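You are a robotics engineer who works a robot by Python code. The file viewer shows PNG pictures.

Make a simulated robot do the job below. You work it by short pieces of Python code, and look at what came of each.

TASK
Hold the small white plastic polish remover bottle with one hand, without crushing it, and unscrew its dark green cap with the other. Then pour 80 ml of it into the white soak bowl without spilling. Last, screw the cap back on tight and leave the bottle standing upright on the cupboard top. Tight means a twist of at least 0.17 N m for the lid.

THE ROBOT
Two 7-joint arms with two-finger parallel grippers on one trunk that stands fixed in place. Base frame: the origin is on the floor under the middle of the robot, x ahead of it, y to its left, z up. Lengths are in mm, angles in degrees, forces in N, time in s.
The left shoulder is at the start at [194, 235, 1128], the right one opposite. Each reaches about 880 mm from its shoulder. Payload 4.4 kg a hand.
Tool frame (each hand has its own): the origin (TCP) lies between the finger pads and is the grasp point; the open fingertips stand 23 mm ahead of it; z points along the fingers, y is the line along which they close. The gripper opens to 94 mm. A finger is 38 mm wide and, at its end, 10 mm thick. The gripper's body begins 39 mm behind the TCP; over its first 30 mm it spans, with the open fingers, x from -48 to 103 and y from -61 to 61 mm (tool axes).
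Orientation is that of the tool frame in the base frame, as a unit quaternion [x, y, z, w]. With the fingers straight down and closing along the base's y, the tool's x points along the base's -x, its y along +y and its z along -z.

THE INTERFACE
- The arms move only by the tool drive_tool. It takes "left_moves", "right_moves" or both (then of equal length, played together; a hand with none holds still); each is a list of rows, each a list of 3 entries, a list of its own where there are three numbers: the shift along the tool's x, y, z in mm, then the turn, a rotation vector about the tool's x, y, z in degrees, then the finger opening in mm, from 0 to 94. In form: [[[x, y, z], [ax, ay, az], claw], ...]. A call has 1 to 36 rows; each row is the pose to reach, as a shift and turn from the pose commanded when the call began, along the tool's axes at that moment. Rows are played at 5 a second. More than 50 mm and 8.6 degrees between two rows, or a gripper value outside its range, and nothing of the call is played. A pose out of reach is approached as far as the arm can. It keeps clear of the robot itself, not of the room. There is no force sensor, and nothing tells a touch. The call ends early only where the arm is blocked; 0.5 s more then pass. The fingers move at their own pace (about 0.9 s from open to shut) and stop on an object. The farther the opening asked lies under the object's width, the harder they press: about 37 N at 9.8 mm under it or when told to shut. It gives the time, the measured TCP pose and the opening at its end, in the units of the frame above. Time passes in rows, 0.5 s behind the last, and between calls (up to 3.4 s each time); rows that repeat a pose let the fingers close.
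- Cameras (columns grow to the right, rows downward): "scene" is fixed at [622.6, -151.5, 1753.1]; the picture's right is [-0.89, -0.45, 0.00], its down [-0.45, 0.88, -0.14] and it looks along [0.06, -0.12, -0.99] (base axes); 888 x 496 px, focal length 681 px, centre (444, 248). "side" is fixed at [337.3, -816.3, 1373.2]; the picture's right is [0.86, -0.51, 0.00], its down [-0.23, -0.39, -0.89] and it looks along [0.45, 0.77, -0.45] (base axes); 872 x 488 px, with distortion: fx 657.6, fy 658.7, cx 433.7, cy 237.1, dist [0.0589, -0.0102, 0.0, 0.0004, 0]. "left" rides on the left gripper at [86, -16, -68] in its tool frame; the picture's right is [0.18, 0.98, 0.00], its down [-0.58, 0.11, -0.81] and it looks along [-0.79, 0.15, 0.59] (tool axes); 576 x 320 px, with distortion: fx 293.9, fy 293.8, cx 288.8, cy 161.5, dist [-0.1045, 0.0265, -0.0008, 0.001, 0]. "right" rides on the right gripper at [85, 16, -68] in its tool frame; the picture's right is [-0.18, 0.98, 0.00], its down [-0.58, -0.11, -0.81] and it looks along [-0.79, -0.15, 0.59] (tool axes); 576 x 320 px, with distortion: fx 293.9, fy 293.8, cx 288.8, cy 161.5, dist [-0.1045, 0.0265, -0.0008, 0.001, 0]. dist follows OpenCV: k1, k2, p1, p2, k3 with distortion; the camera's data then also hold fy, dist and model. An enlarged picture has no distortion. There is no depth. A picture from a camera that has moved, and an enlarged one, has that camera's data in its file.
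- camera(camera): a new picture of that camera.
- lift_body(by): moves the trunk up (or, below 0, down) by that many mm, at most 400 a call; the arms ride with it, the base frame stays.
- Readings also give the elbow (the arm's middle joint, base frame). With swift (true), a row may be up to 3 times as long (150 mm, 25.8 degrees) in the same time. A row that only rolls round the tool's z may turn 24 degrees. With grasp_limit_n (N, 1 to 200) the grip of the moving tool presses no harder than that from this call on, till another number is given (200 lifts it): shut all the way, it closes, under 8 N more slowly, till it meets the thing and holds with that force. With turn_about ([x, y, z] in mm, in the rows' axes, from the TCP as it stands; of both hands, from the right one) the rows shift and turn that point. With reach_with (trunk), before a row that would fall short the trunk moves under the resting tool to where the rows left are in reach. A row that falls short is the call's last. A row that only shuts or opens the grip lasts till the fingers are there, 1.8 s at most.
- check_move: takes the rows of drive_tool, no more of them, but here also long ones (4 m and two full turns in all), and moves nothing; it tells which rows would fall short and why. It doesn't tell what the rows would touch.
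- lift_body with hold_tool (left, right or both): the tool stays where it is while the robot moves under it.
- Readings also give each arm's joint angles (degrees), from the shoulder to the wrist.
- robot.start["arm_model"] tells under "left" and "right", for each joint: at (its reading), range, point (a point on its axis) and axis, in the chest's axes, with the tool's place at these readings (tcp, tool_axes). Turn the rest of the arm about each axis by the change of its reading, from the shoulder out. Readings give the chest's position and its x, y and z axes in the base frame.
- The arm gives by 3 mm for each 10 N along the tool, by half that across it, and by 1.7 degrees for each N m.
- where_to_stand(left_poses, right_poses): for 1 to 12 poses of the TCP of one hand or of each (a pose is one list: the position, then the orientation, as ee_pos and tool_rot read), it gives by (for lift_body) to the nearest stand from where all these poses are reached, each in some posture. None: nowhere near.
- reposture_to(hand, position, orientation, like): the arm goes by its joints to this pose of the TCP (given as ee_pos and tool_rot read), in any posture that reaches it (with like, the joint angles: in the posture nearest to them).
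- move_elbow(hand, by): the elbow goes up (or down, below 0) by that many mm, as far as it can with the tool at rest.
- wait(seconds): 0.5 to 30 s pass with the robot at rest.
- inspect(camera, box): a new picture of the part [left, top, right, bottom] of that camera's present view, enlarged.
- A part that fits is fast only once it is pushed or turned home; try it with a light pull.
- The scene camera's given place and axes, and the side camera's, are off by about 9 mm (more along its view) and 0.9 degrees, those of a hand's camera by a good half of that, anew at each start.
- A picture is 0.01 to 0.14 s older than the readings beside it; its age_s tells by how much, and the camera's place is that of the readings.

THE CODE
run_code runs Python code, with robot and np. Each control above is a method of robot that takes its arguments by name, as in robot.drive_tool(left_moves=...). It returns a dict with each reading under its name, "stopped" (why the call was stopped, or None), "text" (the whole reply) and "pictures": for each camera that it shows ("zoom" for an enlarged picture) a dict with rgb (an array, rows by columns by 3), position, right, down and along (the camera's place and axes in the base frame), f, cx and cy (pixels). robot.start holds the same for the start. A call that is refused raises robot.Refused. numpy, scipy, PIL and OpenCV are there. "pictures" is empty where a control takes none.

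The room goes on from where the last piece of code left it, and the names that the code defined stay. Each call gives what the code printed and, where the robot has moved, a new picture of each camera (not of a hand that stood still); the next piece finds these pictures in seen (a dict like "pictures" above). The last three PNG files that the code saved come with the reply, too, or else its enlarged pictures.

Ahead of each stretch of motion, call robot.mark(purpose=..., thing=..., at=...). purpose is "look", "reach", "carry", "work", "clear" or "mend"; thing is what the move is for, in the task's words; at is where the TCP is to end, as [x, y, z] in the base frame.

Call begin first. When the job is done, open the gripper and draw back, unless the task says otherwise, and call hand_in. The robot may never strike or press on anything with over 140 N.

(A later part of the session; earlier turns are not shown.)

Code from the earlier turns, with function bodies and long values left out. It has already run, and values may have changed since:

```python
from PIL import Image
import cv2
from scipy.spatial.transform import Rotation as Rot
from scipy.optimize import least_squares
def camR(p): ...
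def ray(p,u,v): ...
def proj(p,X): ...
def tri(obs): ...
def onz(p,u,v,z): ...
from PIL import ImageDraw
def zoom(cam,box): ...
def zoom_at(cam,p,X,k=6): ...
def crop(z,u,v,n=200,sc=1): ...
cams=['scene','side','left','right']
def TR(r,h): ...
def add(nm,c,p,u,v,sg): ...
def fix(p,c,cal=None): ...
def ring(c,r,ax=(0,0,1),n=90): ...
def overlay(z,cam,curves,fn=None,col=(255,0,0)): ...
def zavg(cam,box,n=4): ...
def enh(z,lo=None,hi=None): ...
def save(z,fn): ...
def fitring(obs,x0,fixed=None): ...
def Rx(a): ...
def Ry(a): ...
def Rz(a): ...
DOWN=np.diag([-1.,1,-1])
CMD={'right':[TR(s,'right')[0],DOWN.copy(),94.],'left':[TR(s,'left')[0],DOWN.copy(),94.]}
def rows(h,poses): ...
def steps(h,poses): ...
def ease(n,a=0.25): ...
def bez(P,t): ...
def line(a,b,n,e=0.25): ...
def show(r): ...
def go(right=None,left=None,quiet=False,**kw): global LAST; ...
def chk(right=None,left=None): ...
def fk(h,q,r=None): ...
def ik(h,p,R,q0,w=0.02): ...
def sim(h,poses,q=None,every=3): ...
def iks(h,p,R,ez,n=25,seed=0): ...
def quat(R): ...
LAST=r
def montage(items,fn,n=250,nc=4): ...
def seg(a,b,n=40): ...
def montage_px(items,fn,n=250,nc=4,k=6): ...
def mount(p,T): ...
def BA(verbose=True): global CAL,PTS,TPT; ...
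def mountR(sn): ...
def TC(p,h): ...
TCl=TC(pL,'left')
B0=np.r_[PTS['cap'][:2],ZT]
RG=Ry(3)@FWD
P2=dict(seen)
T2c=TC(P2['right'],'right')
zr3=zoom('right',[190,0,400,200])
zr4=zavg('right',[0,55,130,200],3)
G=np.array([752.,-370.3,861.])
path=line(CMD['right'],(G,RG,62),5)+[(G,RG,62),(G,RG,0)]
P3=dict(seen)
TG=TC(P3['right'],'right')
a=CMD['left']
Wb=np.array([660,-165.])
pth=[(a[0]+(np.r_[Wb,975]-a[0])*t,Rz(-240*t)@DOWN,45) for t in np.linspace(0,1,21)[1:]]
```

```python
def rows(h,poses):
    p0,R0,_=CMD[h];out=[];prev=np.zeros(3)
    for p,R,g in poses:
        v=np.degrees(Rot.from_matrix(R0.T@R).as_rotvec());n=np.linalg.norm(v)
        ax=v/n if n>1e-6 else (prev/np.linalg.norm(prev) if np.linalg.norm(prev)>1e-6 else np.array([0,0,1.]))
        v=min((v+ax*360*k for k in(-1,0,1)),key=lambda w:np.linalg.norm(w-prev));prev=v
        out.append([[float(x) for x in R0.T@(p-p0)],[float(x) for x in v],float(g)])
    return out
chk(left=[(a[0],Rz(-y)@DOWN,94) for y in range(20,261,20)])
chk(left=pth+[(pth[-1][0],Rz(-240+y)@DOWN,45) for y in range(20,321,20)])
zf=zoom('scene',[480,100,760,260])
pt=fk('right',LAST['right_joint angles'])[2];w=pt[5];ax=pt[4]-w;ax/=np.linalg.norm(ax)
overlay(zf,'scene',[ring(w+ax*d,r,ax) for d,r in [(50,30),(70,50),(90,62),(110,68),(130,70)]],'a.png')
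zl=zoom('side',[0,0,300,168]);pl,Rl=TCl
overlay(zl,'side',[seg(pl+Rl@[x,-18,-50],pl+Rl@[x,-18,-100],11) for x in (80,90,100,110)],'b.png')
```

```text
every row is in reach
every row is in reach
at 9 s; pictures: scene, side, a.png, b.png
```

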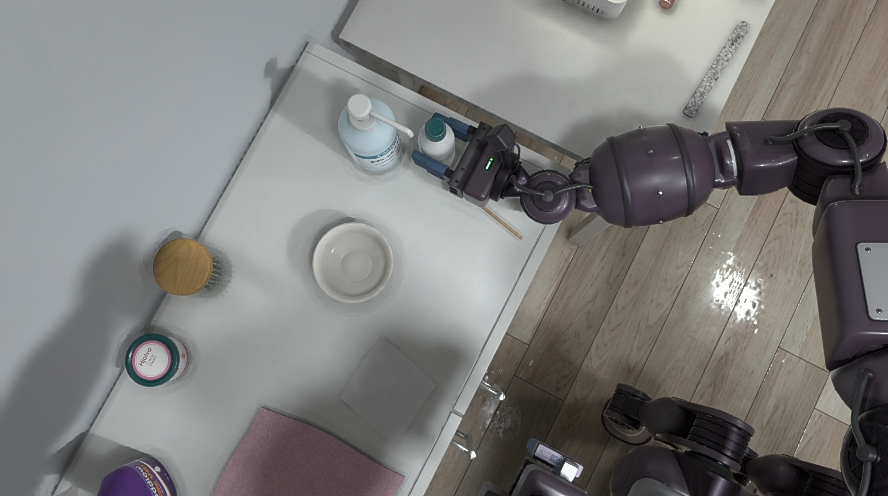

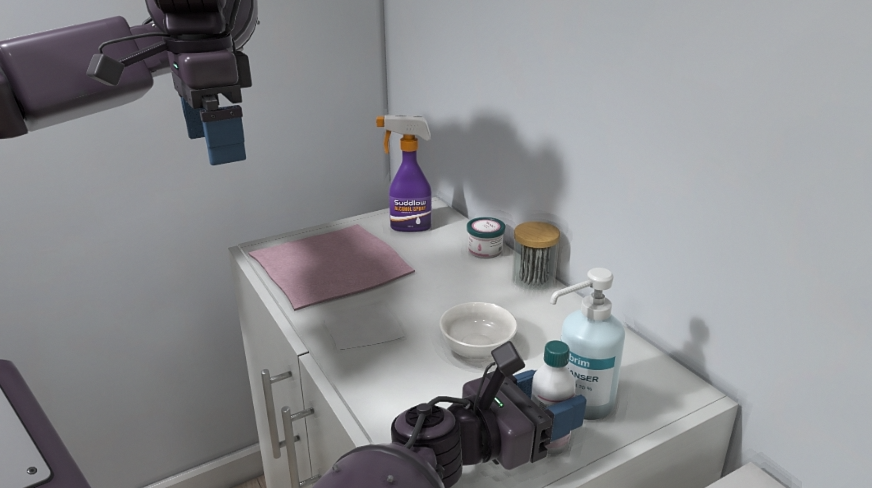

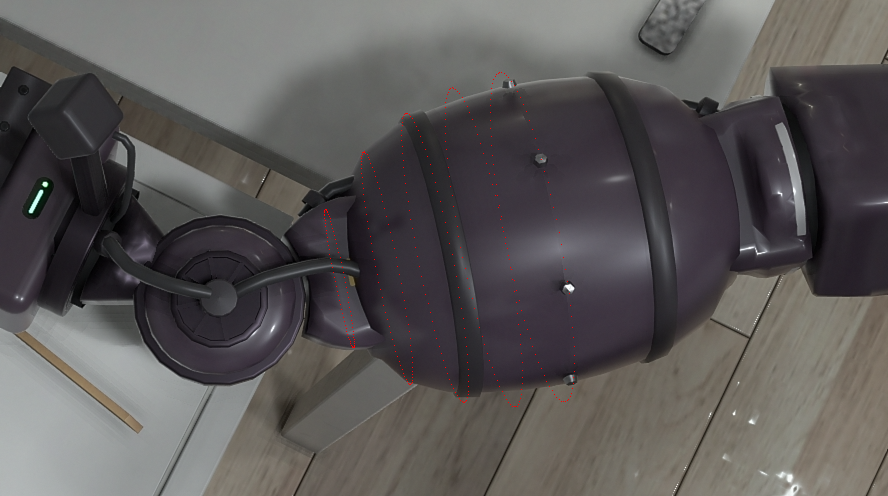

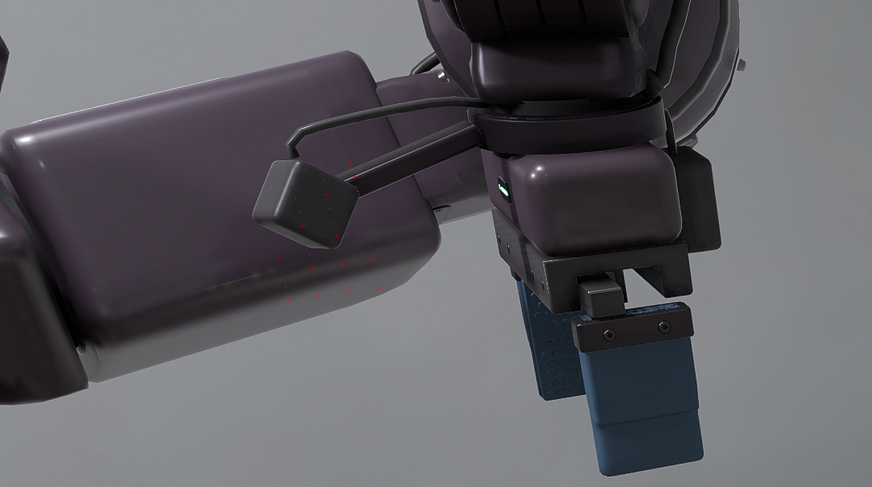

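```python
robot.mark(purpose='reach',thing='dark green cap',at=[660,-165,1010])
r=robot.move_elbow(hand='left',by=150);LAST=r;show(r)
HD=20
RW=Rz(HD)@RG
Wb=np.array([660,-165.]);W=np.r_[Wb-5*np.array([np.cos(np.radians(HD)),np.sin(np.radians(HD))]),880.]
n=30;a=CMD['right'];b=CMD['left']
tr=np.r_[ease(20,0.3),np.ones(n-20)]
pr_=[(bez([a[0],a[0]+[-10,0,30],[655,-375,888],[650,-290,885],W],t),Rz(HD*t)@RG,0) for t in tr]
HOV=np.r_[Wb,1012.]
tl=ease(n,0.3);ty=ease(n,0.06)
pl_=[(bez([b[0],[560,-80,1110],[650,-160,1090],HOV],t),Rz(-236*y)@DOWN,94-44*t) for t,y in zip(tl,ty)]
print(steps('right',pr_),steps('left',pl_))
chk(right=pr_,left=pl_)
sim('right',pr_,every=6);sim('left',pl_)
```

```text
t 10.9 stopped None
right [ 752.4 -370.9  862.2] dp [ 0.4 -0.6  1.2] drot [0.   0.08 0.  ] gap 47.1 q [40.5, 66.9, -30.9, 105.3, -35.1, -38.6, -79.0] el [305.1, -559.1, 942.6]
left [ 492.6  -46.7 1137.3] dp [0.  0.2 0. ] drot [-0.11 -0.11  0.  ] gap 94.1 q [145.6, 46.8, -83.3, 114.9, 120.8, -82.2, 96.8] el [505.7, 302.9, 1332.9]
chest [146.9, 0.6, 1113.3]
(np.float64(23.933081350654174), np.float64(1.2765957446808556)) (np.float64(11.76794255085546), np.float64(8.188126445643823))
every row is in reach
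0 [ 751.3  -370.31  862.74] [ 40.  67. -31. 105. -35. -38. -79.] 0.0 el [ 306. -558.  942.]
6 [ 712.27 -363.22  882.73] [ 35.  73. -28. 113. -36. -35. -76.] 0.0 el [ 278. -580.  970.]
12 [ 660.97 -292.27  884.95] [ 33.  72. -31. 123. -37. -38. -79.] 0.0 el [ 272. -579.  963.]
18 [ 655.  -174.   880.3] [ 45.  61. -43. 126. -33. -45. -93.] 0.0 el [ 329. -528.  909.]
24 [ 655.3  -166.71  880.  ] [ 46.  60. -44. 125. -33. -45. -93.] 0.0 el [ 334. -524.  906.]
29 [ 655.3  -166.71  880.  ] [ 46.  60. -44. 125. -33. -45. -93.] 0.0 el [ 334. -524.  907.]
0 [ 494.37  -47.78 1136.59] [145.  46. -83. 114. 120. -83.  93.] 0.0 el [ 509.  298. 1326.]
3 [ 505.65  -53.72 1132.18] [141.  45. -79. 112. 118. -86.  69.] 0.0 el [ 522.  293. 1305.]
6 [ 526.36  -65.95 1124.45] [137.  42. -77. 108. 114. -89.  44.] 0.0 el [ 535.  281. 1281.]
9 [ 553.86  -84.16 1114.03] [134.  39. -75. 102. 110. -91.  17.] 0.0 el [ 547.  262. 1257.]
12 [ 580.84 -103.62 1102.42] [131.  35. -74.  96. 107. -93. -11.] 0.0 el [ 555.  241. 1236.]
15 [ 605.87 -122.72 1088.88] [129.  31. -73.  89. 103. -94. -39.] 0.0 el [ 560.  219. 1216.]
18 [ 627.67 -139.94 1072.6 ] [127.  27. -72.  83. 100. -95. -66.] 0.0 el [ 562.  199. 1199.]
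21 [ 644.96 -153.77 1052.75] [125.  24. -72.  78.  98. -95. -94.] 0.0 el [ 563.  182. 1182.]
24 [ 655.36 -161.87 1031.9 ] [ 123.   22.  -73.   75.   95.  -94. -120.] 0.0 el [ 564.  172. 1166.]
27 [ 659.22 -164.56 1017.11] [ 122.   21.  -72.   74.   94.  -94. -145.] 0.0 el [ 564.  168. 1155.]
29 [ 660. -165. 1012.] [ 121.   21.  -72.   73.   93.  -94. -157.] 0.0 el [ 564.  168. 1151.]
at 11 s; pictures: scene, side
```

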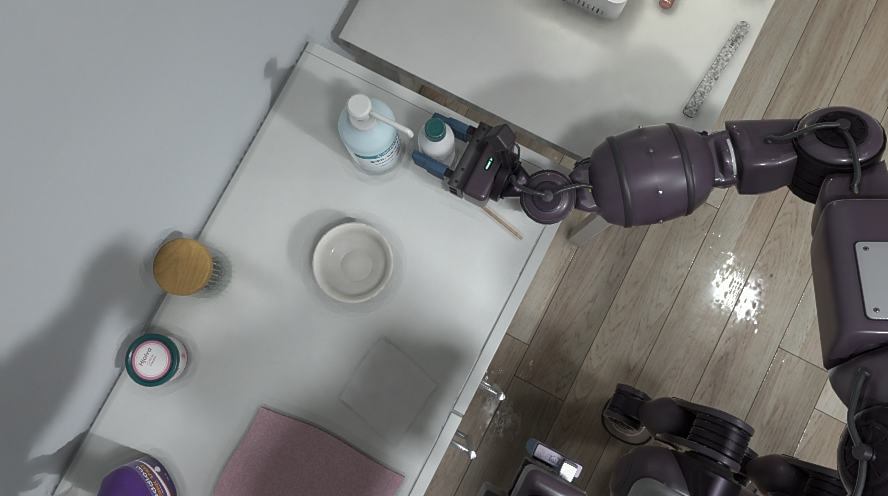

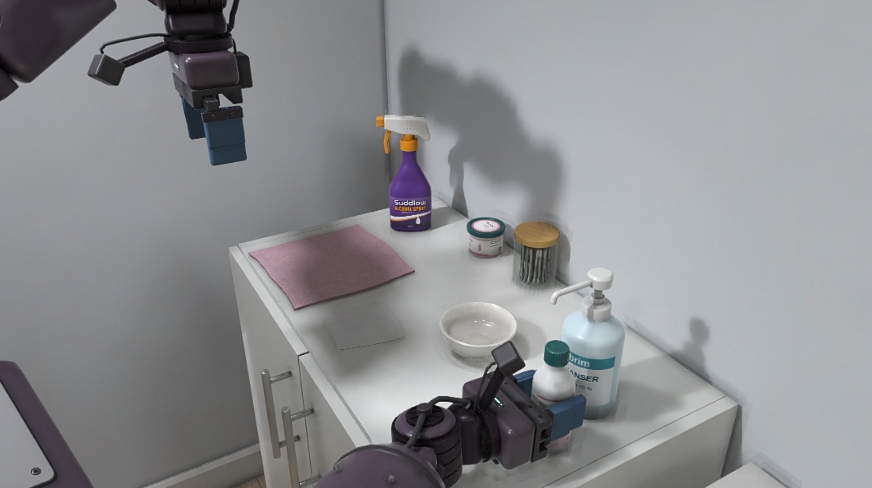

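```python
n=18;a=CMD['right'];b=CMD['left']
pr_=[(bez([a[0],a[0]+[-10,0,30],[655,-375,888],[650,-290,885],W],t),Rz(HD*t)@RG,0) for t in ease(n,0.3)]
HOV=np.r_[Wb,1028.]
pl_=[(bez([b[0],[560,-80,1120],[650,-160,1100],HOV],t),Rz(-50*t)@DOWN,94-44*t) for t in ease(n,0.3)]
print(steps('right',pr_),steps('left',pl_))
chk(right=pr_,left=pl_)
robot.mark(purpose='carry',thing='polish remover bottle',at=[float(x) for x in W])
r=go(right=pr_,left=pl_)
```

```text
(np.float64(27.38460461849588), np.float64(1.4154652686762796)) (np.float64(19.25714841982366), np.float64(3.5386631716907035))
every row is in reach
t 15.3 stopped None
right [ 655.6 -166.8  879.5] dp [ 0.3  -0.09 -0.5 ] drot [-0.12 -0.06  0.05] gap 47.1 q [45.3, 59.1, -43.7, 124.8, -33.3, -44.5, -93.5] el [330.7, -523.9, 906.3]
left [ 660.5 -162.6 1027.4] dp [ 0.5  2.4 -0.6] drot [-0.26  0.25 -0.05] gap 49.9 q [129.8, 22.7, -85.3, 73.2, 105.8, -84.6, 27.0] el [552.6, 169.6, 1212.3]
chest [145.3, -0.7, 1116.7]
at 15 s; pictures: scene, right, left, side
```

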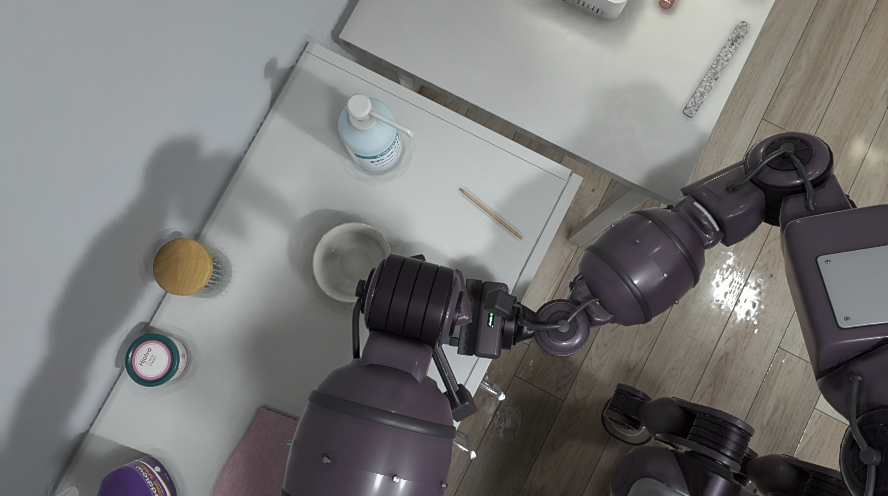

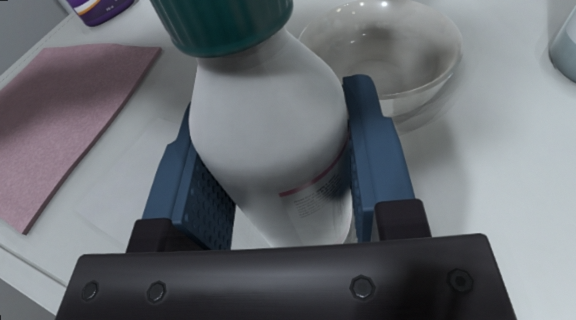

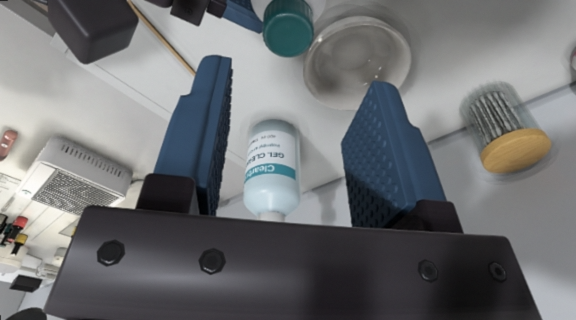

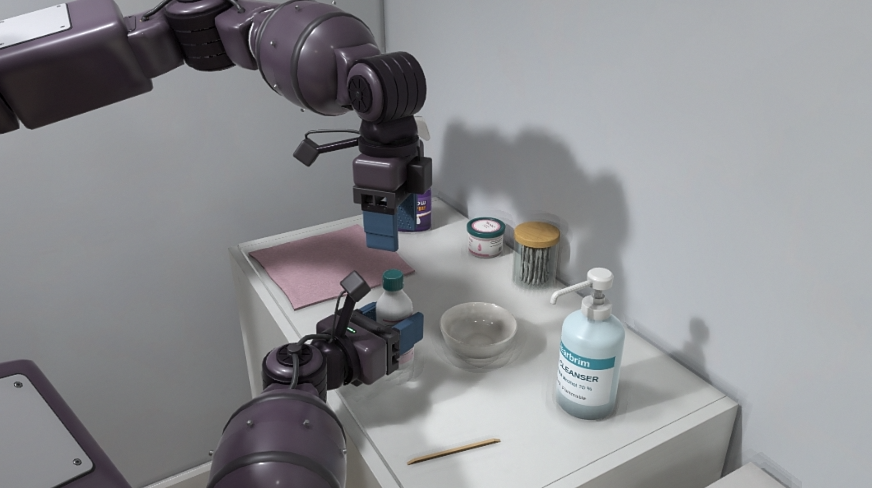

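```python
def snap(): 
    return {c:robot.camera(camera=c)['pictures'][c] for c in cams}
P4=snap();TRc=TC(P4['right'],'right');TLc=TC(P4['left'],'left')
print('r',TRc[0],TRc[0]-CMD['right'][0],'l',TLc[0],TLc[0]-CMD['left'][0])
BT=np.array([-62.27,0,8.02]);AT=np.array([0.9986,0,-0.0523])
def bot(T,h): return T[0]+T[1]@(BT+h*AT)
print('cap top predicted',bot(TRc,136.5))
def capmask(z):
    a=cv2.GaussianBlur(z['rgb'].astype(np.float32),(0,0),1.0);r,g,b=a[...,0],a[...,1],a[...,2]
    m=((g-r)>0.28*g)&(g>b-0.12*g-2)&(g>18)
    m=cv2.morphologyEx(m.astype(np.uint8),cv2.MORPH_CLOSE,np.ones((5,5),np.uint8));m=cv2.morphologyEx(m,cv2.MORPH_OPEN,np.ones((3,3),np.uint8))
    n,l,st,ce=cv2.connectedComponentsWithStats(m);i=1+np.argmax(st[1:,4])
    return max(cv2.findContours((l==i).astype(np.uint8),cv2.RETR_EXTERNAL,cv2.CHAIN_APPROX_NONE)[0],key=len)[:,0,:].astype(float)
SH=[12.9,18.5,1.5]
def capmodel(top,ax,sh=None):
    r,H,e=SH if sh is None else sh;ax=np.array(ax,float);ax/=np.linalg.norm(ax)
    return np.vstack([ring(top-ax*d,rr,ax,72) for d,rr in [(0,r-e-.3),(e*.3,r-e*.3-.3),(e,r-.3),(H-1,r),(H,r-.6)]])
def capres(p,ct,M,W,H,keep=None):
    hull=cv2.convexHull(proj(p,M).astype(np.float32));out=[]
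    return np.array([-cv2.pointPolygonTest(hull,(float(u),float(v)),True) for u,v in ct])
def capview(cam,pic,X,k):
    z=zoom_at(cam,fix(pic,cam),X,k);ct=capmask(z);H,W=z['rgb'].shape[:2]
    ct=ct[(ct[:,0]>2)&(ct[:,1]>2)&(ct[:,0]<W-3)&(ct[:,1]<H-3)];return cam,z,ct[::max(1,len(ct)//80)]
def capfit(views,top0,ax0=(0,0,1),shape=False,free_ax=False,prior=None):
    def res(x):
        ax=np.array(ax0,float)+(np.r_[x[3:5],0]/57.3 if free_ax else 0);sh=x[5:8] if shape else None
        M=capmodel(x[:3],ax,sh);r=[]
        for c,z,ct in views:
            p=fix(z,c);sc=np.linalg.norm(x[:3]-p['position'])/p['f'];r+=list(capres(p,ct,M,0,0)*sc/0.2)
        r+=list(x[3:5]*0.1)+list((x[5:8]-SH)*0.5)
        if prior is not None: r+=list((x[:3]-top0)*prior)
        return np.array(r)
    so=least_squares(res,np.r_[top0,0,0,SH],loss='cauchy',diff_step=None,x_scale=1.,jac=lambda x:np.array([(res(x+d)-res(x-d))/0.1 for d in np.eye(8)*0.05]).T)
    return so.x,np.sqrt(np.mean(so.fun**2))*0.2
def capshow(views,top,ax,fn):
    ims=[]
    for c,z,ct in views:
        im=Image.fromarray(z['rgb'].astype(np.uint8));d=ImageDraw.Draw(im);uv=proj(fix(z,c),capmodel(top,ax))
        hull=cv2.convexHull(uv.astype(np.float32))[:,0];d.line([tuple(x) for x in hull]+[tuple(hull[0])],fill=(255,0,0))
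        for u,v in ct: d.point((u,v),fill=(255,255,0))
        u,v=np.clip(uv.mean(0),[288,160],[im.width-288,im.height-160]);ims.append(im.crop((u-288,v-160,u+288,v+160)))
    M=Image.new('RGB',(1152,320*((len(ims)+1)//2)))
    for i,im in enumerate(ims): M.paste(im,(576*(i%2),320*(i//2)))
    M.save(fn)
X=bot(TRc,128)
V4=[capview('left',P4['left'],X,4),capview('side',P4['side'],X,6),capview('right',P4['right'],bot(TRc,108),2.5)]
x,e=capfit(V4,bot(TRc,136.5),shape=True);print(x,e)
capshow(V4,x[:3],(0,0,1),'a.png')
```

```text
r [ 657.5  -165.03  879.03] [ 2.19  1.68 -0.97] l [ 661.42 -161.82 1026.97] [ 1.42  3.18 -1.03]
cap top predicted [ 662.12 -163.17  952.9 ]
[ 659.51 -164.17  954.92    0.      0.     12.27   19.78    2.43] 0.7765817892469373
at 15 s; pictures: a.png
```

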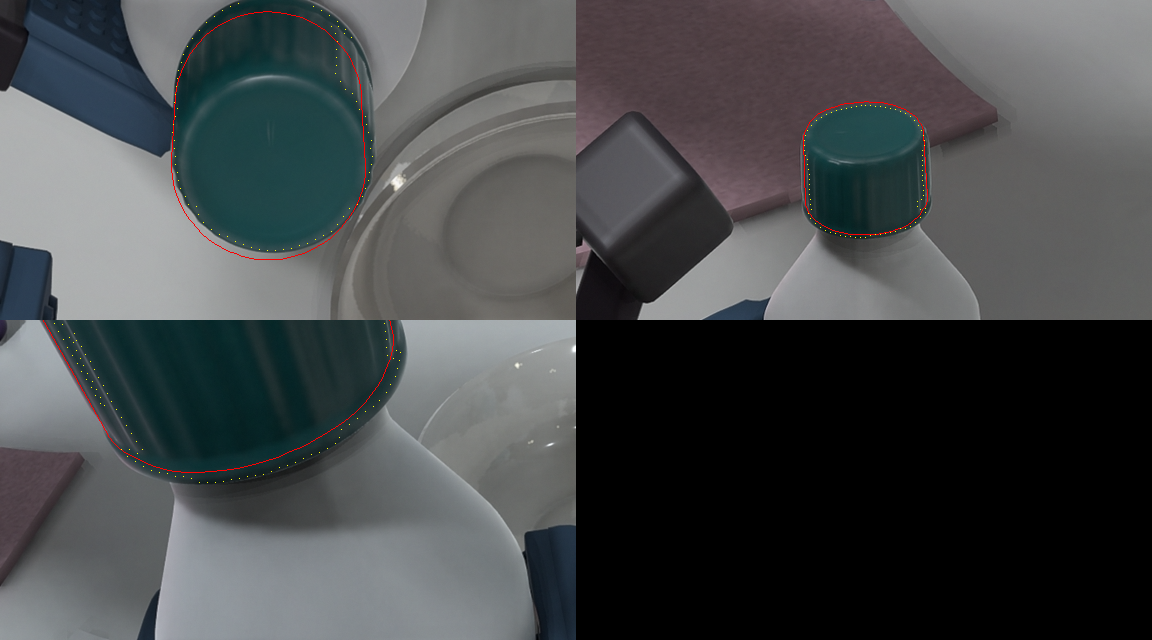

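```python
from scipy.ndimage import map_coordinates
def hullpts(uv,n=90):
    h=cv2.convexHull(uv.astype(np.float32))[:,0].astype(float);h=np.vstack([h,h[:1]]);L=np.r_[0,np.cumsum(np.linalg.norm(np.diff(h,axis=0),axis=1))]
    t=np.linspace(0,L[-1],n,endpoint=False);f=lambda t:np.stack([np.interp(t%L[-1],L,h[:,0]),np.interp(t%L[-1],L,h[:,1])],1)
    P=f(t);T=f(t+2)-f(t-2);N=np.stack([T[:,1],-T[:,0]],1);N/=np.linalg.norm(N,axis=1)[:,None]
    if ((P-P.mean(0))*N).sum()<0: N=-N
    return P,N
def edges(z,P,N,w,sign=1,thr=2.):
    g=cv2.GaussianBlur(z['rgb'].astype(np.float32)[...,0],(0,0),1.0);H,W=g.shape;out=[];ss=np.arange(-w,w+.01,.25)
    for p,nn in zip(P,N):
        Q=p+ss[:,None]*nn
        if Q.min()<1 or Q[:,0].max()>W-2 or Q[:,1].max()>H-2: continue
        v=map_coordinates(g,[Q[:,1],Q[:,0]],order=1);d=np.gradient(v,.25);d=np.abs(d) if sign==0 else d*sign
        d=np.convolve(d,np.ones(5)/5,'same');i=np.argmax(d)
        if d[i]>thr and 2<i<len(ss)-3: out.append(Q[i])
    return np.array(out)
def reedge(view,top,ax,wmm,sh=None):
    c,z,ct=view;p=fix(z,c);P,N=hullpts(proj(p,capmodel(top,ax,sh)));w=wmm*p['f']/np.linalg.norm(top-p['position'])
    return c,z,edges(z,P,N,w)
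def capfit2(view,top0,ax=(0,0,1),prior=0.02,shape=False,ws=(3,1.5,1)):
    top=np.array(top0,float);sh=None
    for w in ws:
        view=reedge(view,top,ax,w,sh);x,e=capfit([view],top,ax,shape=shape,prior=prior);top=x[:3];sh=x[5:8] if shape else None
    return view,x,e
SH=[13.2,19.5,2.2]
for i in range(3):
    V4[i],x,e=capfit2(V4[i],[660,-164,954],prior=0.3 if i==1 else 0.02);print(V4[i][0],x,e,'in left tool',TLc[1].T@(x[:3]-TLc[0]),'in right tool',TRc[1].T@(x[:3]-TRc[0]))
x,e=capfit(V4,np.array([660,-164,954.]),shape=True);print(x,e)
SH=list(x[5:8]);capshow(V4,x[:3],(0,0,1),'a.png')
```

```text
left [ 657.97 -162.24  956.93    0.      0.     13.2    19.5     2.2 ] 0.18169763798401087 in left tool [ 2.   -2.71 70.05] in right tool [77.86 -2.28 -2.93]
side [ 662.16 -158.48  950.94    0.      0.     13.2    19.5     2.2 ] 0.2915692004463985 in left tool [ 2.19  2.94 76.02] in right tool [72.18 -4.4   2.62]
right [ 658.65 -165.35  955.9     0.      0.     13.2    19.5     2.2 ] 0.12021673170845074 in left tool [-0.83 -4.18 71.09] in right tool [76.81  0.87 -3.28]
[ 659.77 -163.72  954.66   -0.     -0.     13.54   19.14    4.1 ] 0.365608012569806
at 15 s; pictures: a.png
```

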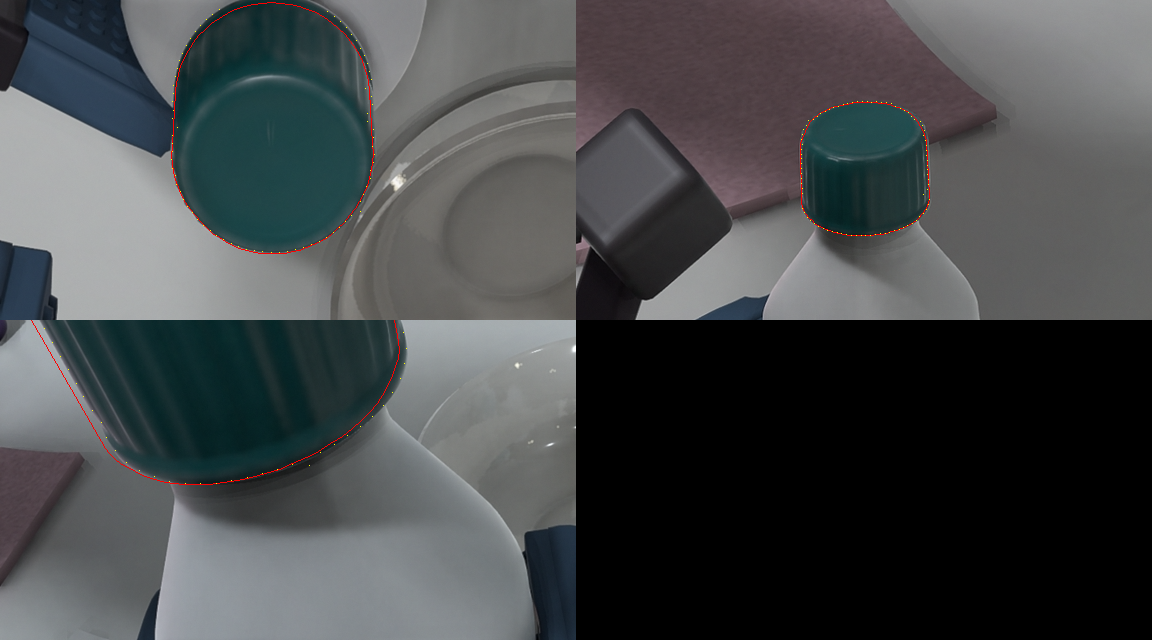

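```python
SH=[13.5,19.3,2.6]
b=CMD['left'];H2=np.array([658.6,-167.0,990.])
pl_=[(b[0]+(H2-b[0])*t,Rz(y)@DOWN,50-8*t) for t,y in zip([.15,.5,.85,1],[-52,-57,-64,-72])]
pl_+=[(H2,Rz(y)@DOWN,42) for y in [-86,-104,-124,-144,-164,-184,-204,-220,-231,-236]]
chk(left=pl_)
robot.mark(purpose='reach',thing='dark green cap',at=[659,-167,962])
r=go(left=pl_)
def caplook(h=136.5,side=True):
    global P,TRc,TLc
    P=snap();TRc=TC(P['right'],'right');TLc=TC(P['left'],'left')
    print('r',TRc[0],TRc[0]-CMD['right'][0],'l',TLc[0],TLc[0]-CMD['left'][0])
caplook()
X=np.array([660,-164,954.5])
V5=[capview('left',P['left'],X-[0,0,8],2.5),capview('side',P['side'],X,6),capview('right',P['right'],bot(TRc,108),2.5)]
for i in range(3):
    V5[i],x,e=capfit2(V5[i],X,prior=0.3 if i==1 else 0.02);print(V5[i][0],x[:3],e,'in left tool',TLc[1].T@(x[:3]-TLc[0]),'in right tool',TRc[1].T@(x[:3]-TRc[0]))
x,e=capfit([V5[0],V4[0]],X,shape=True);print('two left views',x,e)
x,e=capfit(V5+[V4[0]],X,shape=True);print(x,e)
capshow(V5,x[:3],(0,0,1),'a.png')
```

```text
every row is in reach
t 18.6 stopped None
right [ 655.1 -165.6  880.5] dp [-0.2   1.11  0.5 ] drot [-0.12 -0.06 -0.11] gap 47.1 q [45.3, 59.1, -43.7, 124.7, -33.3, -44.5, -93.5] el [327.9, -525.0, 906.9]
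left [ 658.5 -165.8  987.9] dp [-0.1  1.2 -2.1] drot [ 0.15  0.05 -0.31] gap 42.1 q [121.8, 20.6, -78.7, 73.6, 96.0, -88.0, -157.3] el [561.7, 167.6, 1159.0]
chest [144.8, -0.9, 1117.1]
r [ 656.04 -165.62  879.32] [ 0.73  1.09 -0.68] l [ 659.62 -165.3   989.37] [ 1.02  1.7  -0.63]
left [ 659.16 -164.23  955.42] 0.187077466688648 in left tool [-1.06 -0.15 33.95] in right tool [76.18 -0.06 -0.58]
side [ 663.07 -157.53  950.49] 0.0986718048762626 in left tool [-4.46 -7.1  38.9 ] in right tool [71.58 -5.04  5.63]
right [ 658.04 -165.22  955.33] 0.147843747821399 in left tool [-0.86  1.34 34.04] in right tool [76.02  0.49 -1.97]
two left views [ 658.97 -163.41  954.82    0.      0.     13.33   20.13    2.75] 0.4105524114969068
[ 659.14 -164.02  955.03    0.     -0.     13.59   19.15    2.66] 0.5738284809321137
at 19 s; pictures: scene, left, side, a.png
```

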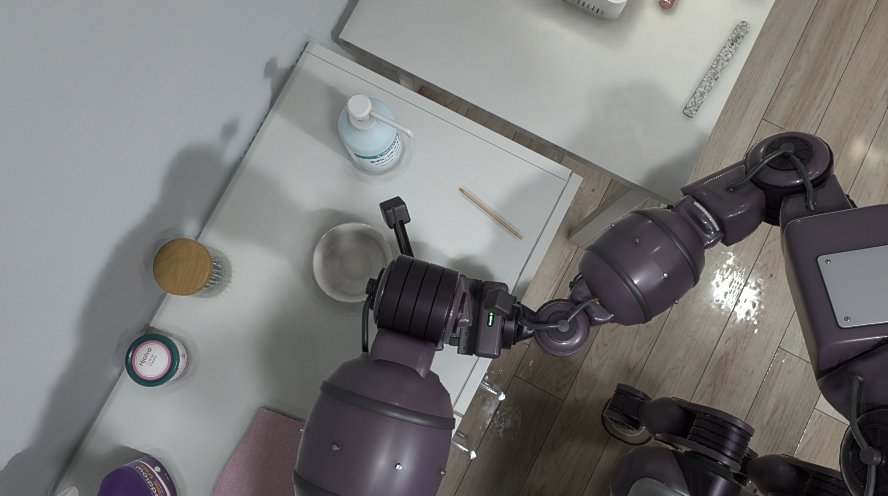

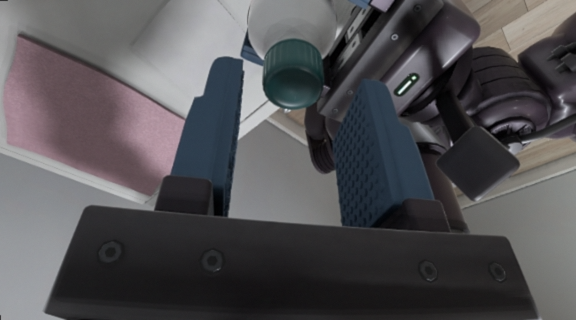

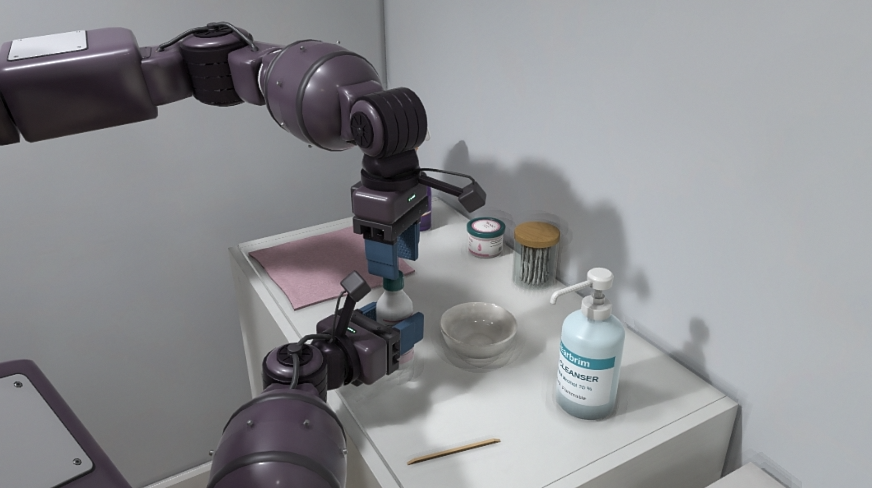

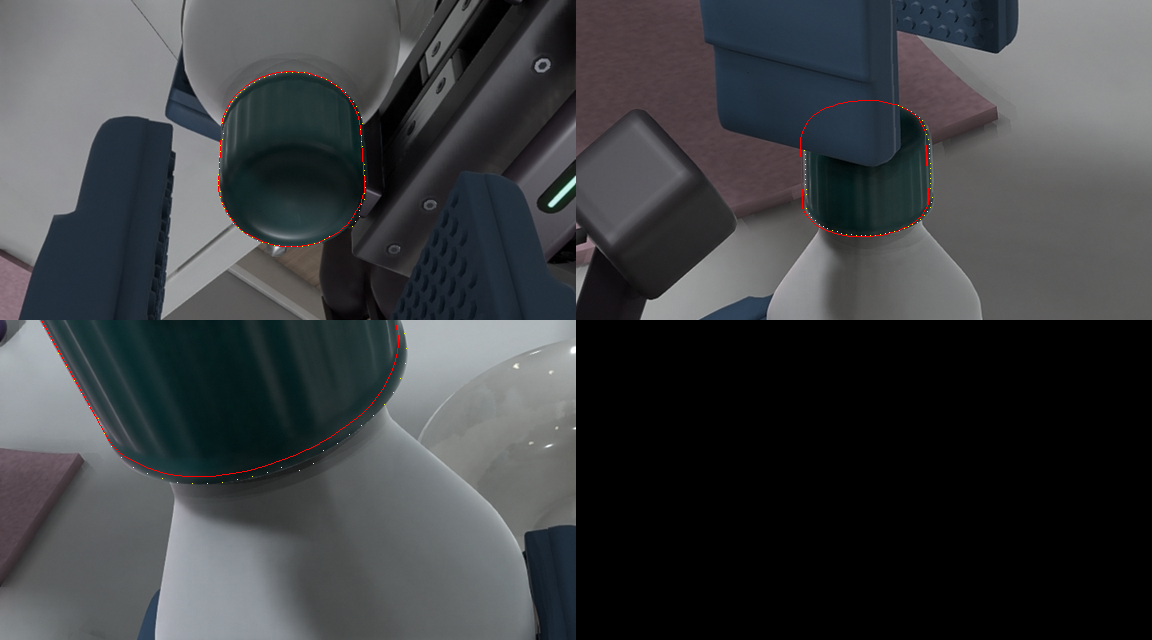

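```python
CAPXY=np.array([658.1,-166.2]);ZG=960.8;Y0=-238.
def LP(z,y,g=0,xy=None): return (np.r_[CAPXY if xy is None else xy,z],Rz(y)@DOWN,g)
zlab0=zoom('right',[200,130,380,250]);zcap0=zoom('right',[130,0,330,110])
pl_=line(CMD['left'],LP(ZG,Y0,36),4)+[LP(ZG,Y0,36),LP(ZG,Y0,0)]
chk(left=pl_+[LP(ZG+y/120,Y0+y) for y in range(20,325,20)])
r=go(left=pl_,grasp_limit_n=20)
caplook()
zlab1=zoom('right',[200,130,380,250]);zcap1=zoom('right',[130,0,330,110]);zl1=zoom('left',[190,40,400,200]);zs1=zoom('side',[320,235,465,345])
def grid(zs,fn,nc=2,size=(576,320)):
    M=Image.new('RGB',(size[0]*nc,size[1]*((len(zs)+nc-1)//nc)))
    for i,z in enumerate(zs):
        im=z if isinstance(z,Image.Image) else Image.fromarray(z['rgb'].astype(np.uint8))
        M.paste(im.resize(size,Image.LANCZOS),(size[0]*(i%nc),size[1]*(i//nc)))
    M.save(fn)
grid([zlab1,zcap1,zl1,zs1],'a.png')
```

```text
every row is in reach
t 20.4 stopped None
right [ 655.3 -165.4  880.7] dp [-0.    1.31  0.7 ] drot [-0.12 -0.06  0.05] gap 47.1 q [45.3, 59.1, -43.7, 124.7, -33.3, -44.5, -93.5] el [327.9, -525.0, 906.9]
left [ 658.6 -163.   959.1] dp [ 0.5  3.2 -1.7] drot [ 0.1  -0.06  0.2 ] gap 26.9 q [119.4, 20.3, -79.6, 74.3, 93.9, -86.2, -158.4] el [566.9, 168.8, 1144.5]
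chest [144.9, -0.7, 1117.1]
r [ 656.13 -165.42  879.51] [ 0.82  1.29 -0.49] l [ 658.9  -163.56  959.9 ] [ 0.8   2.64 -0.9 ]
at 20 s; pictures: scene, left, side, a.png
```

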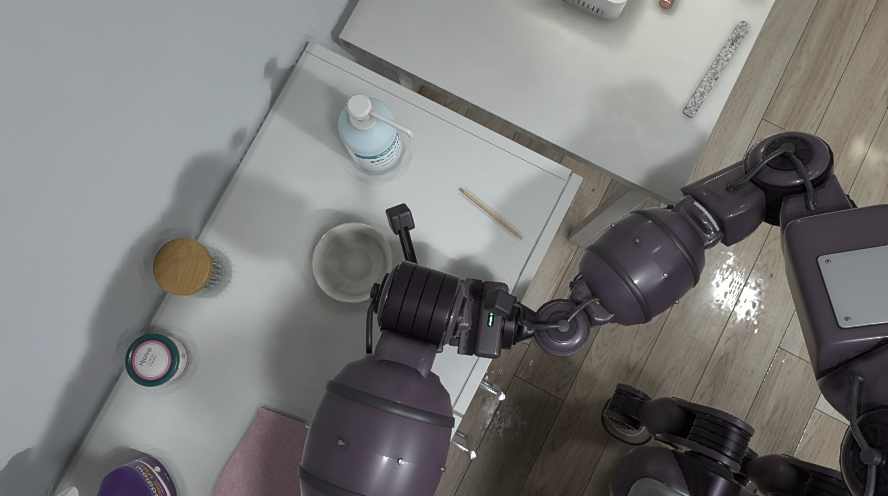

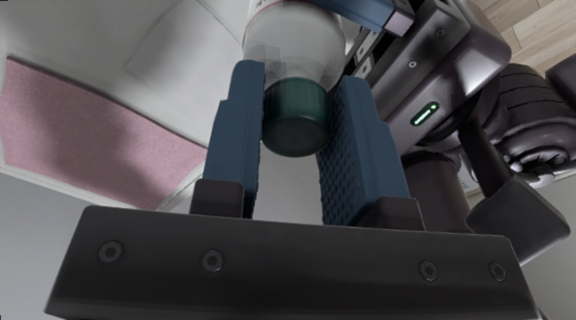

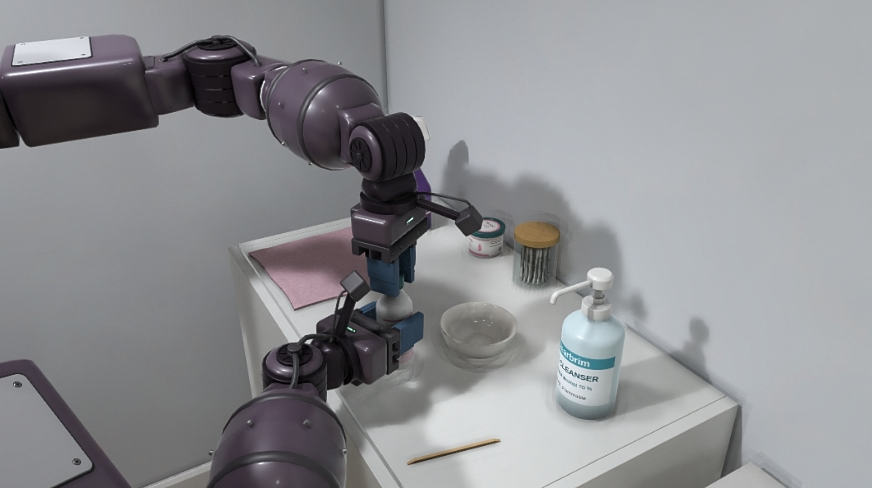

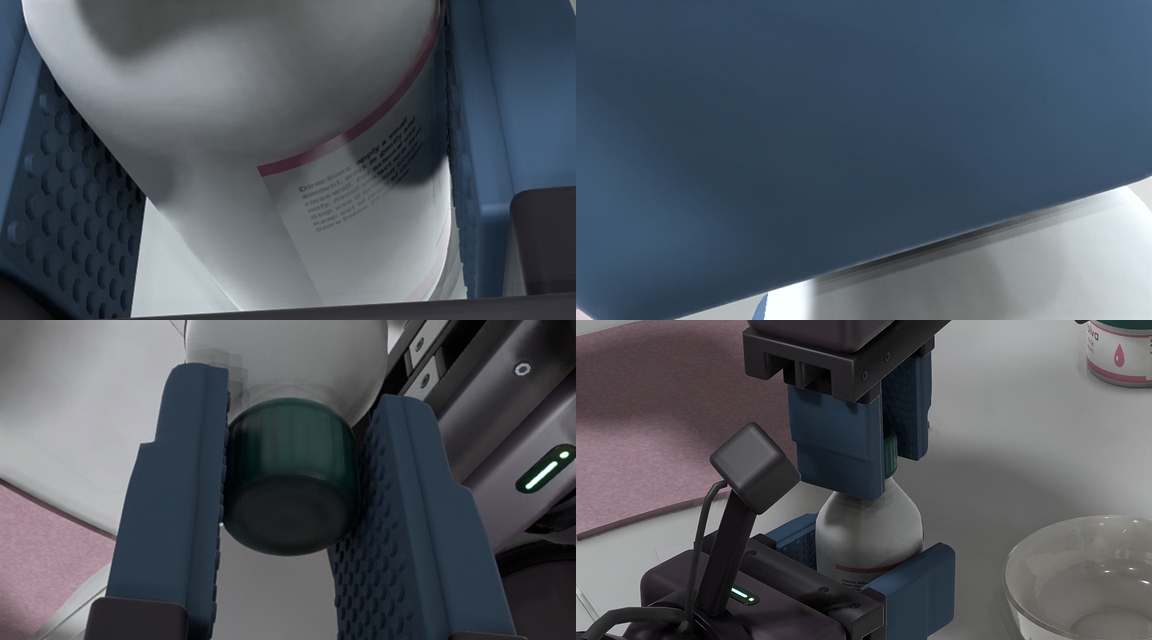

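```python
def cap_in_left(z0=5.,x0=0.,fn='a.png',ws=(2,1,.7)):
    T=TC(P['left'],'left');X=T[0]+T[1]@[x0,0,z0];z=zoom('left',[230,55,375,175]);v=('left',z,None);top=X.copy();ax=-T[1][:,2]
    for w in ws:
        p=fix(z,'left');Pp,N=hullpts(proj(p,capmodel(top,ax)),120);k=np.abs(N[:,0])<0.8
        ct=edges(z,Pp[k],N[k],w*p['f']/np.linalg.norm(top-p['position']),thr=0.8);v=('left',z,ct)
        def res(x):
            tp=T[0]+T[1]@[x[0],x[2],x[1]];return np.r_[capres(p,ct,capmodel(tp,ax),0,0),x[2]*10]
        x=least_squares(res,[x0,z0,0],loss='cauchy',f_scale=1.5,jac=lambda x:np.array([(res(x+d)-res(x-d))/0.1 for d in np.eye(3)*0.05]).T).x
        top=T[0]+T[1]@[x[0],x[2],x[1]]
    capshow([v],top,ax,fn);return np.array([x[0],x[2],x[1]])
print(cap_in_left())
```

```text
[0.63 0.24 4.94]
at 20 s; pictures: a.png
```

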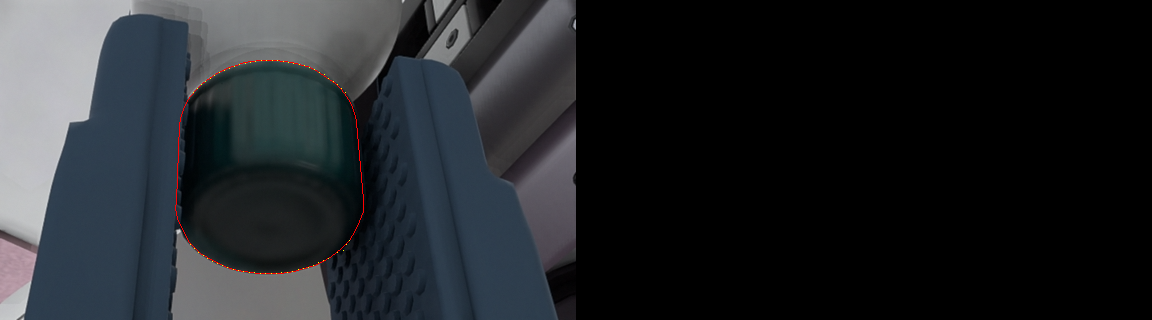

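```python
robot.mark(purpose='work',thing='dark green cap',at=[658,-166,964])
PITCH=3.0
pl_=[LP(ZG+PITCH*y/360,Y0+y) for y in [3,8,15,23,31,39,47,55,63,70]]
r=go(left=pl_)
caplook()
zlab2=zoom('right',[200,130,380,250]);zcap2=zoom('right',[130,0,330,110]);zl2=zoom('left',[190,40,400,200]);zs2=zoom('side',[320,235,465,345])
print(cap_in_left(fn='b.png'))
grid([zlab2,zcap2,zl2,zs2],'a.png')
```

```text
t 22.8 stopped None
right [ 656.2 -166.   880.9] dp [0.9  0.71 0.9 ] drot [-0.06  0.12  0.28] gap 45.8 q [45.6, 59.2, -43.9, 124.6, -32.7, -44.1, -93.6] el [334.4, -522.4, 907.5]
left [ 656.7 -164.8  960.5] dp [-1.4   1.4  -0.88] drot [-0.19  0.67 -0.07] gap 26.8 q [120.5, 20.3, -81.2, 73.8, 96.1, -85.0, -89.0] el [562.9, 166.6, 1148.3]
chest [145.5, -0.1, 1118.3]
r [ 657.16 -164.54  879.76] [ 1.85  2.17 -0.24] l [ 657.7  -164.47  960.7 ] [-0.4   1.73 -0.69]
[0.49 0.19 5.  ]
at 23 s; pictures: scene, left, side, b.png, a.png
```

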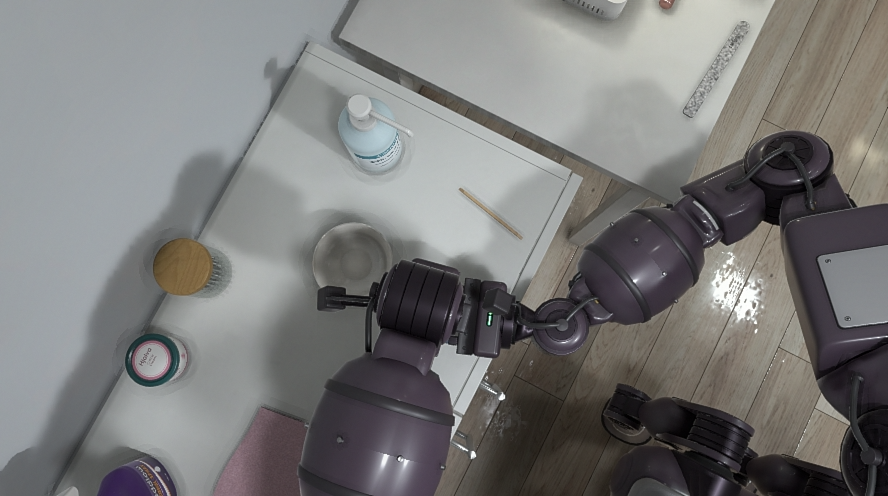

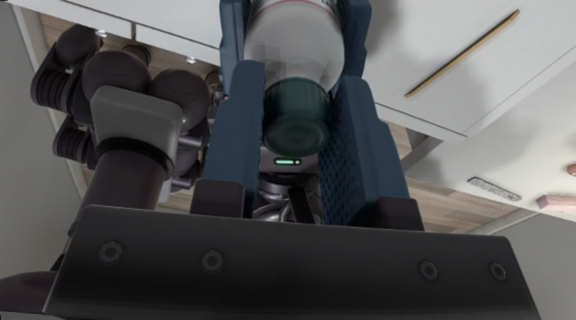

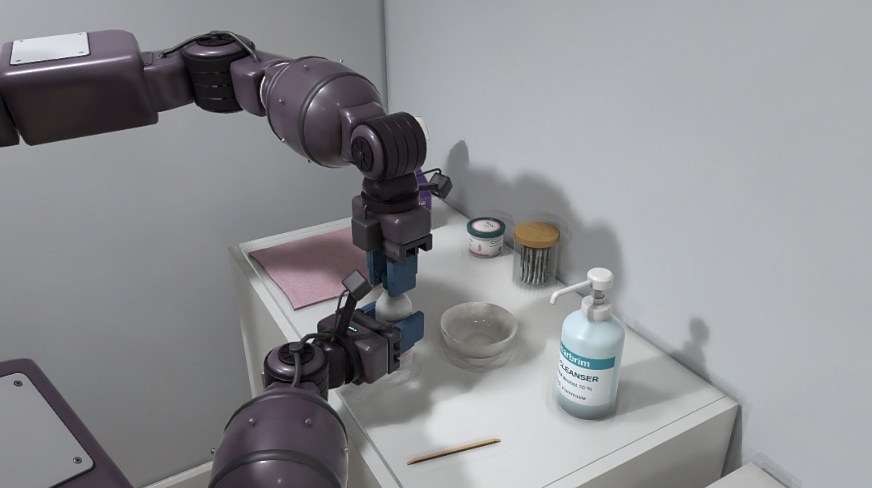

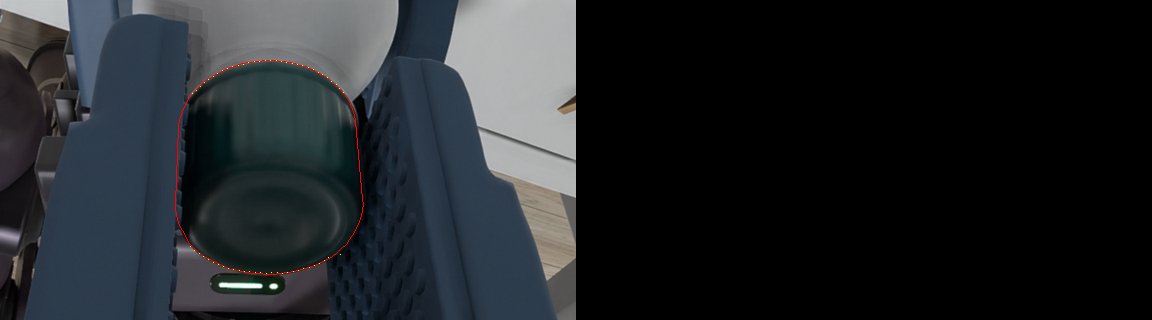

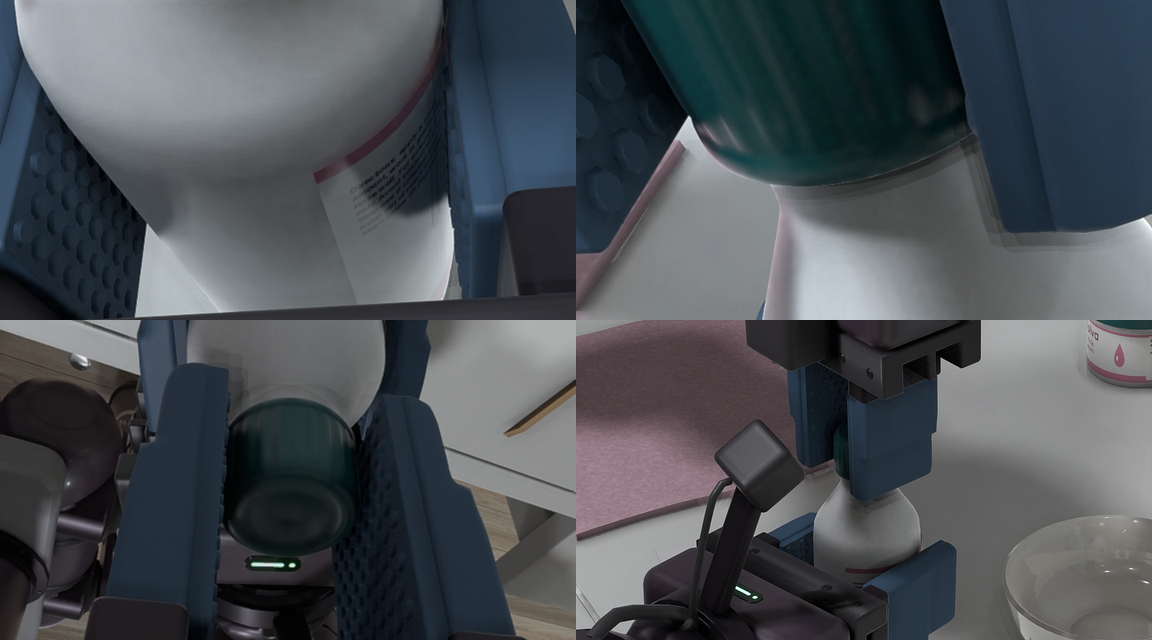

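```python
def tool_ray(z,h,u,v):
    T=TC(z,h);o,d=ray(fix(z,h),u,v);return T[1].T@(o-T[0]),T[1].T@d
def toolpic(z,h):
    T=TC(z,h);q=dict(fix(z,h));q['position']=T[1].T@(q['position']-T[0])
    for k in('right','down','along'): q[k]=T[1].T@q[k]
    return q
def toolov(z,h,curves,col=(255,0,0)):
    im=Image.fromarray(z['rgb'].astype(np.uint8));d=ImageDraw.Draw(im);p=toolpic(z,h)
    for cu in curves:
        for u,v in proj(p,cu): d.point((u,v),fill=col)
    return im
ct0=np.array([76.02,0.49,-1.97])
grid([toolov(z,'right',[capmodel(ct0,AT)]) for z in (zcap0,zcap2)]+[zlab0,zlab2],'a.png')
def label_angle(z,u,v,c=np.array([0,0,4.])):
    o,d=tool_ray(z,'right',u,v)
    t=np.linspace(20,120,2000);Q=o+t[:,None]*d-c;rr=np.linalg.norm(Q-np.outer(Q@AT,AT),axis=1);i=np.argmax(rr<24.2)
    return Q[i]+c,np.degrees(np.arctan2(Q[i][1],-(Q[i]-(Q[i]@AT)*AT)[2]))
print(label_angle(zlab1,258,167),label_angle(zlab2,314,174))
```

```text
(array([ 16.6 ,   2.48, -20.96]), np.float64(5.893909970793594)) (array([ 11.75,   7.66, -19.58]), np.float64(18.492306337770522))
at 23 s; pictures: a.png
```

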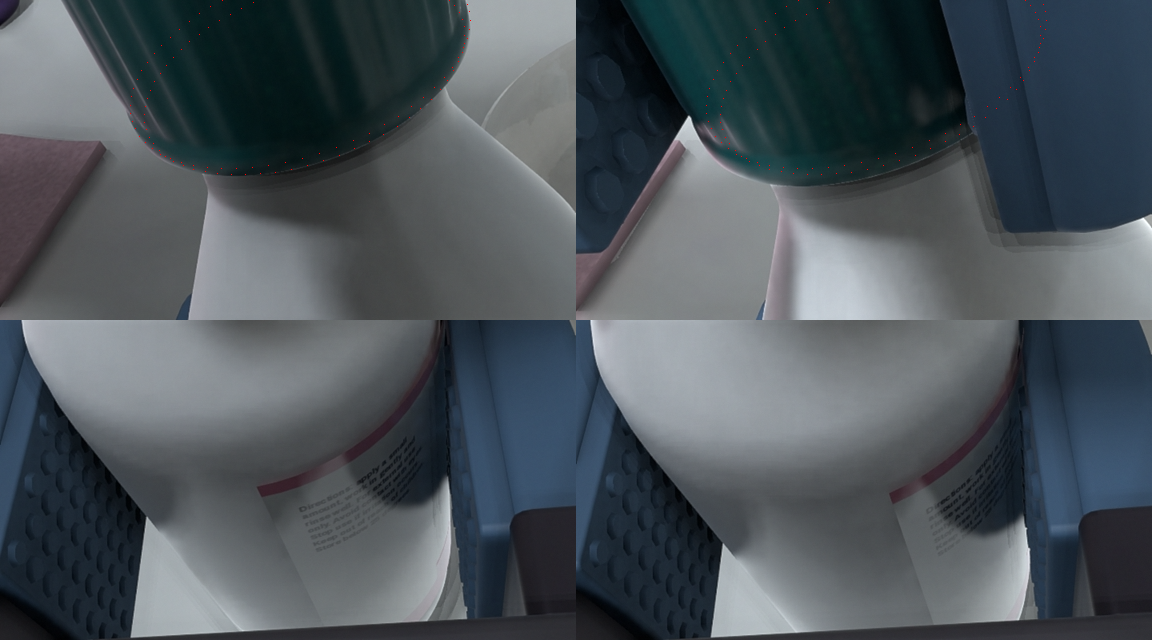

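```python
zt=zavg('left',[250,70,346,160],4)
def gam(z,hi=70,box=None):
    a=z['rgb'].astype(float)
    if box: a=a[box[1]:box[3],box[0]:box[2]]
    return Image.fromarray(np.clip(a/hi*255,0,255).astype(np.uint8))
grid([gam(zl1,70,(200,60,390,250)),gam(zl2,90,(200,60,390,250)),gam(zt,110,(128,0,448,320)),gam(V4[0][1],120,(140,0,410,270))],'a.png',size=(500,500))
```

```text
at 23 s; pictures: a.png
```

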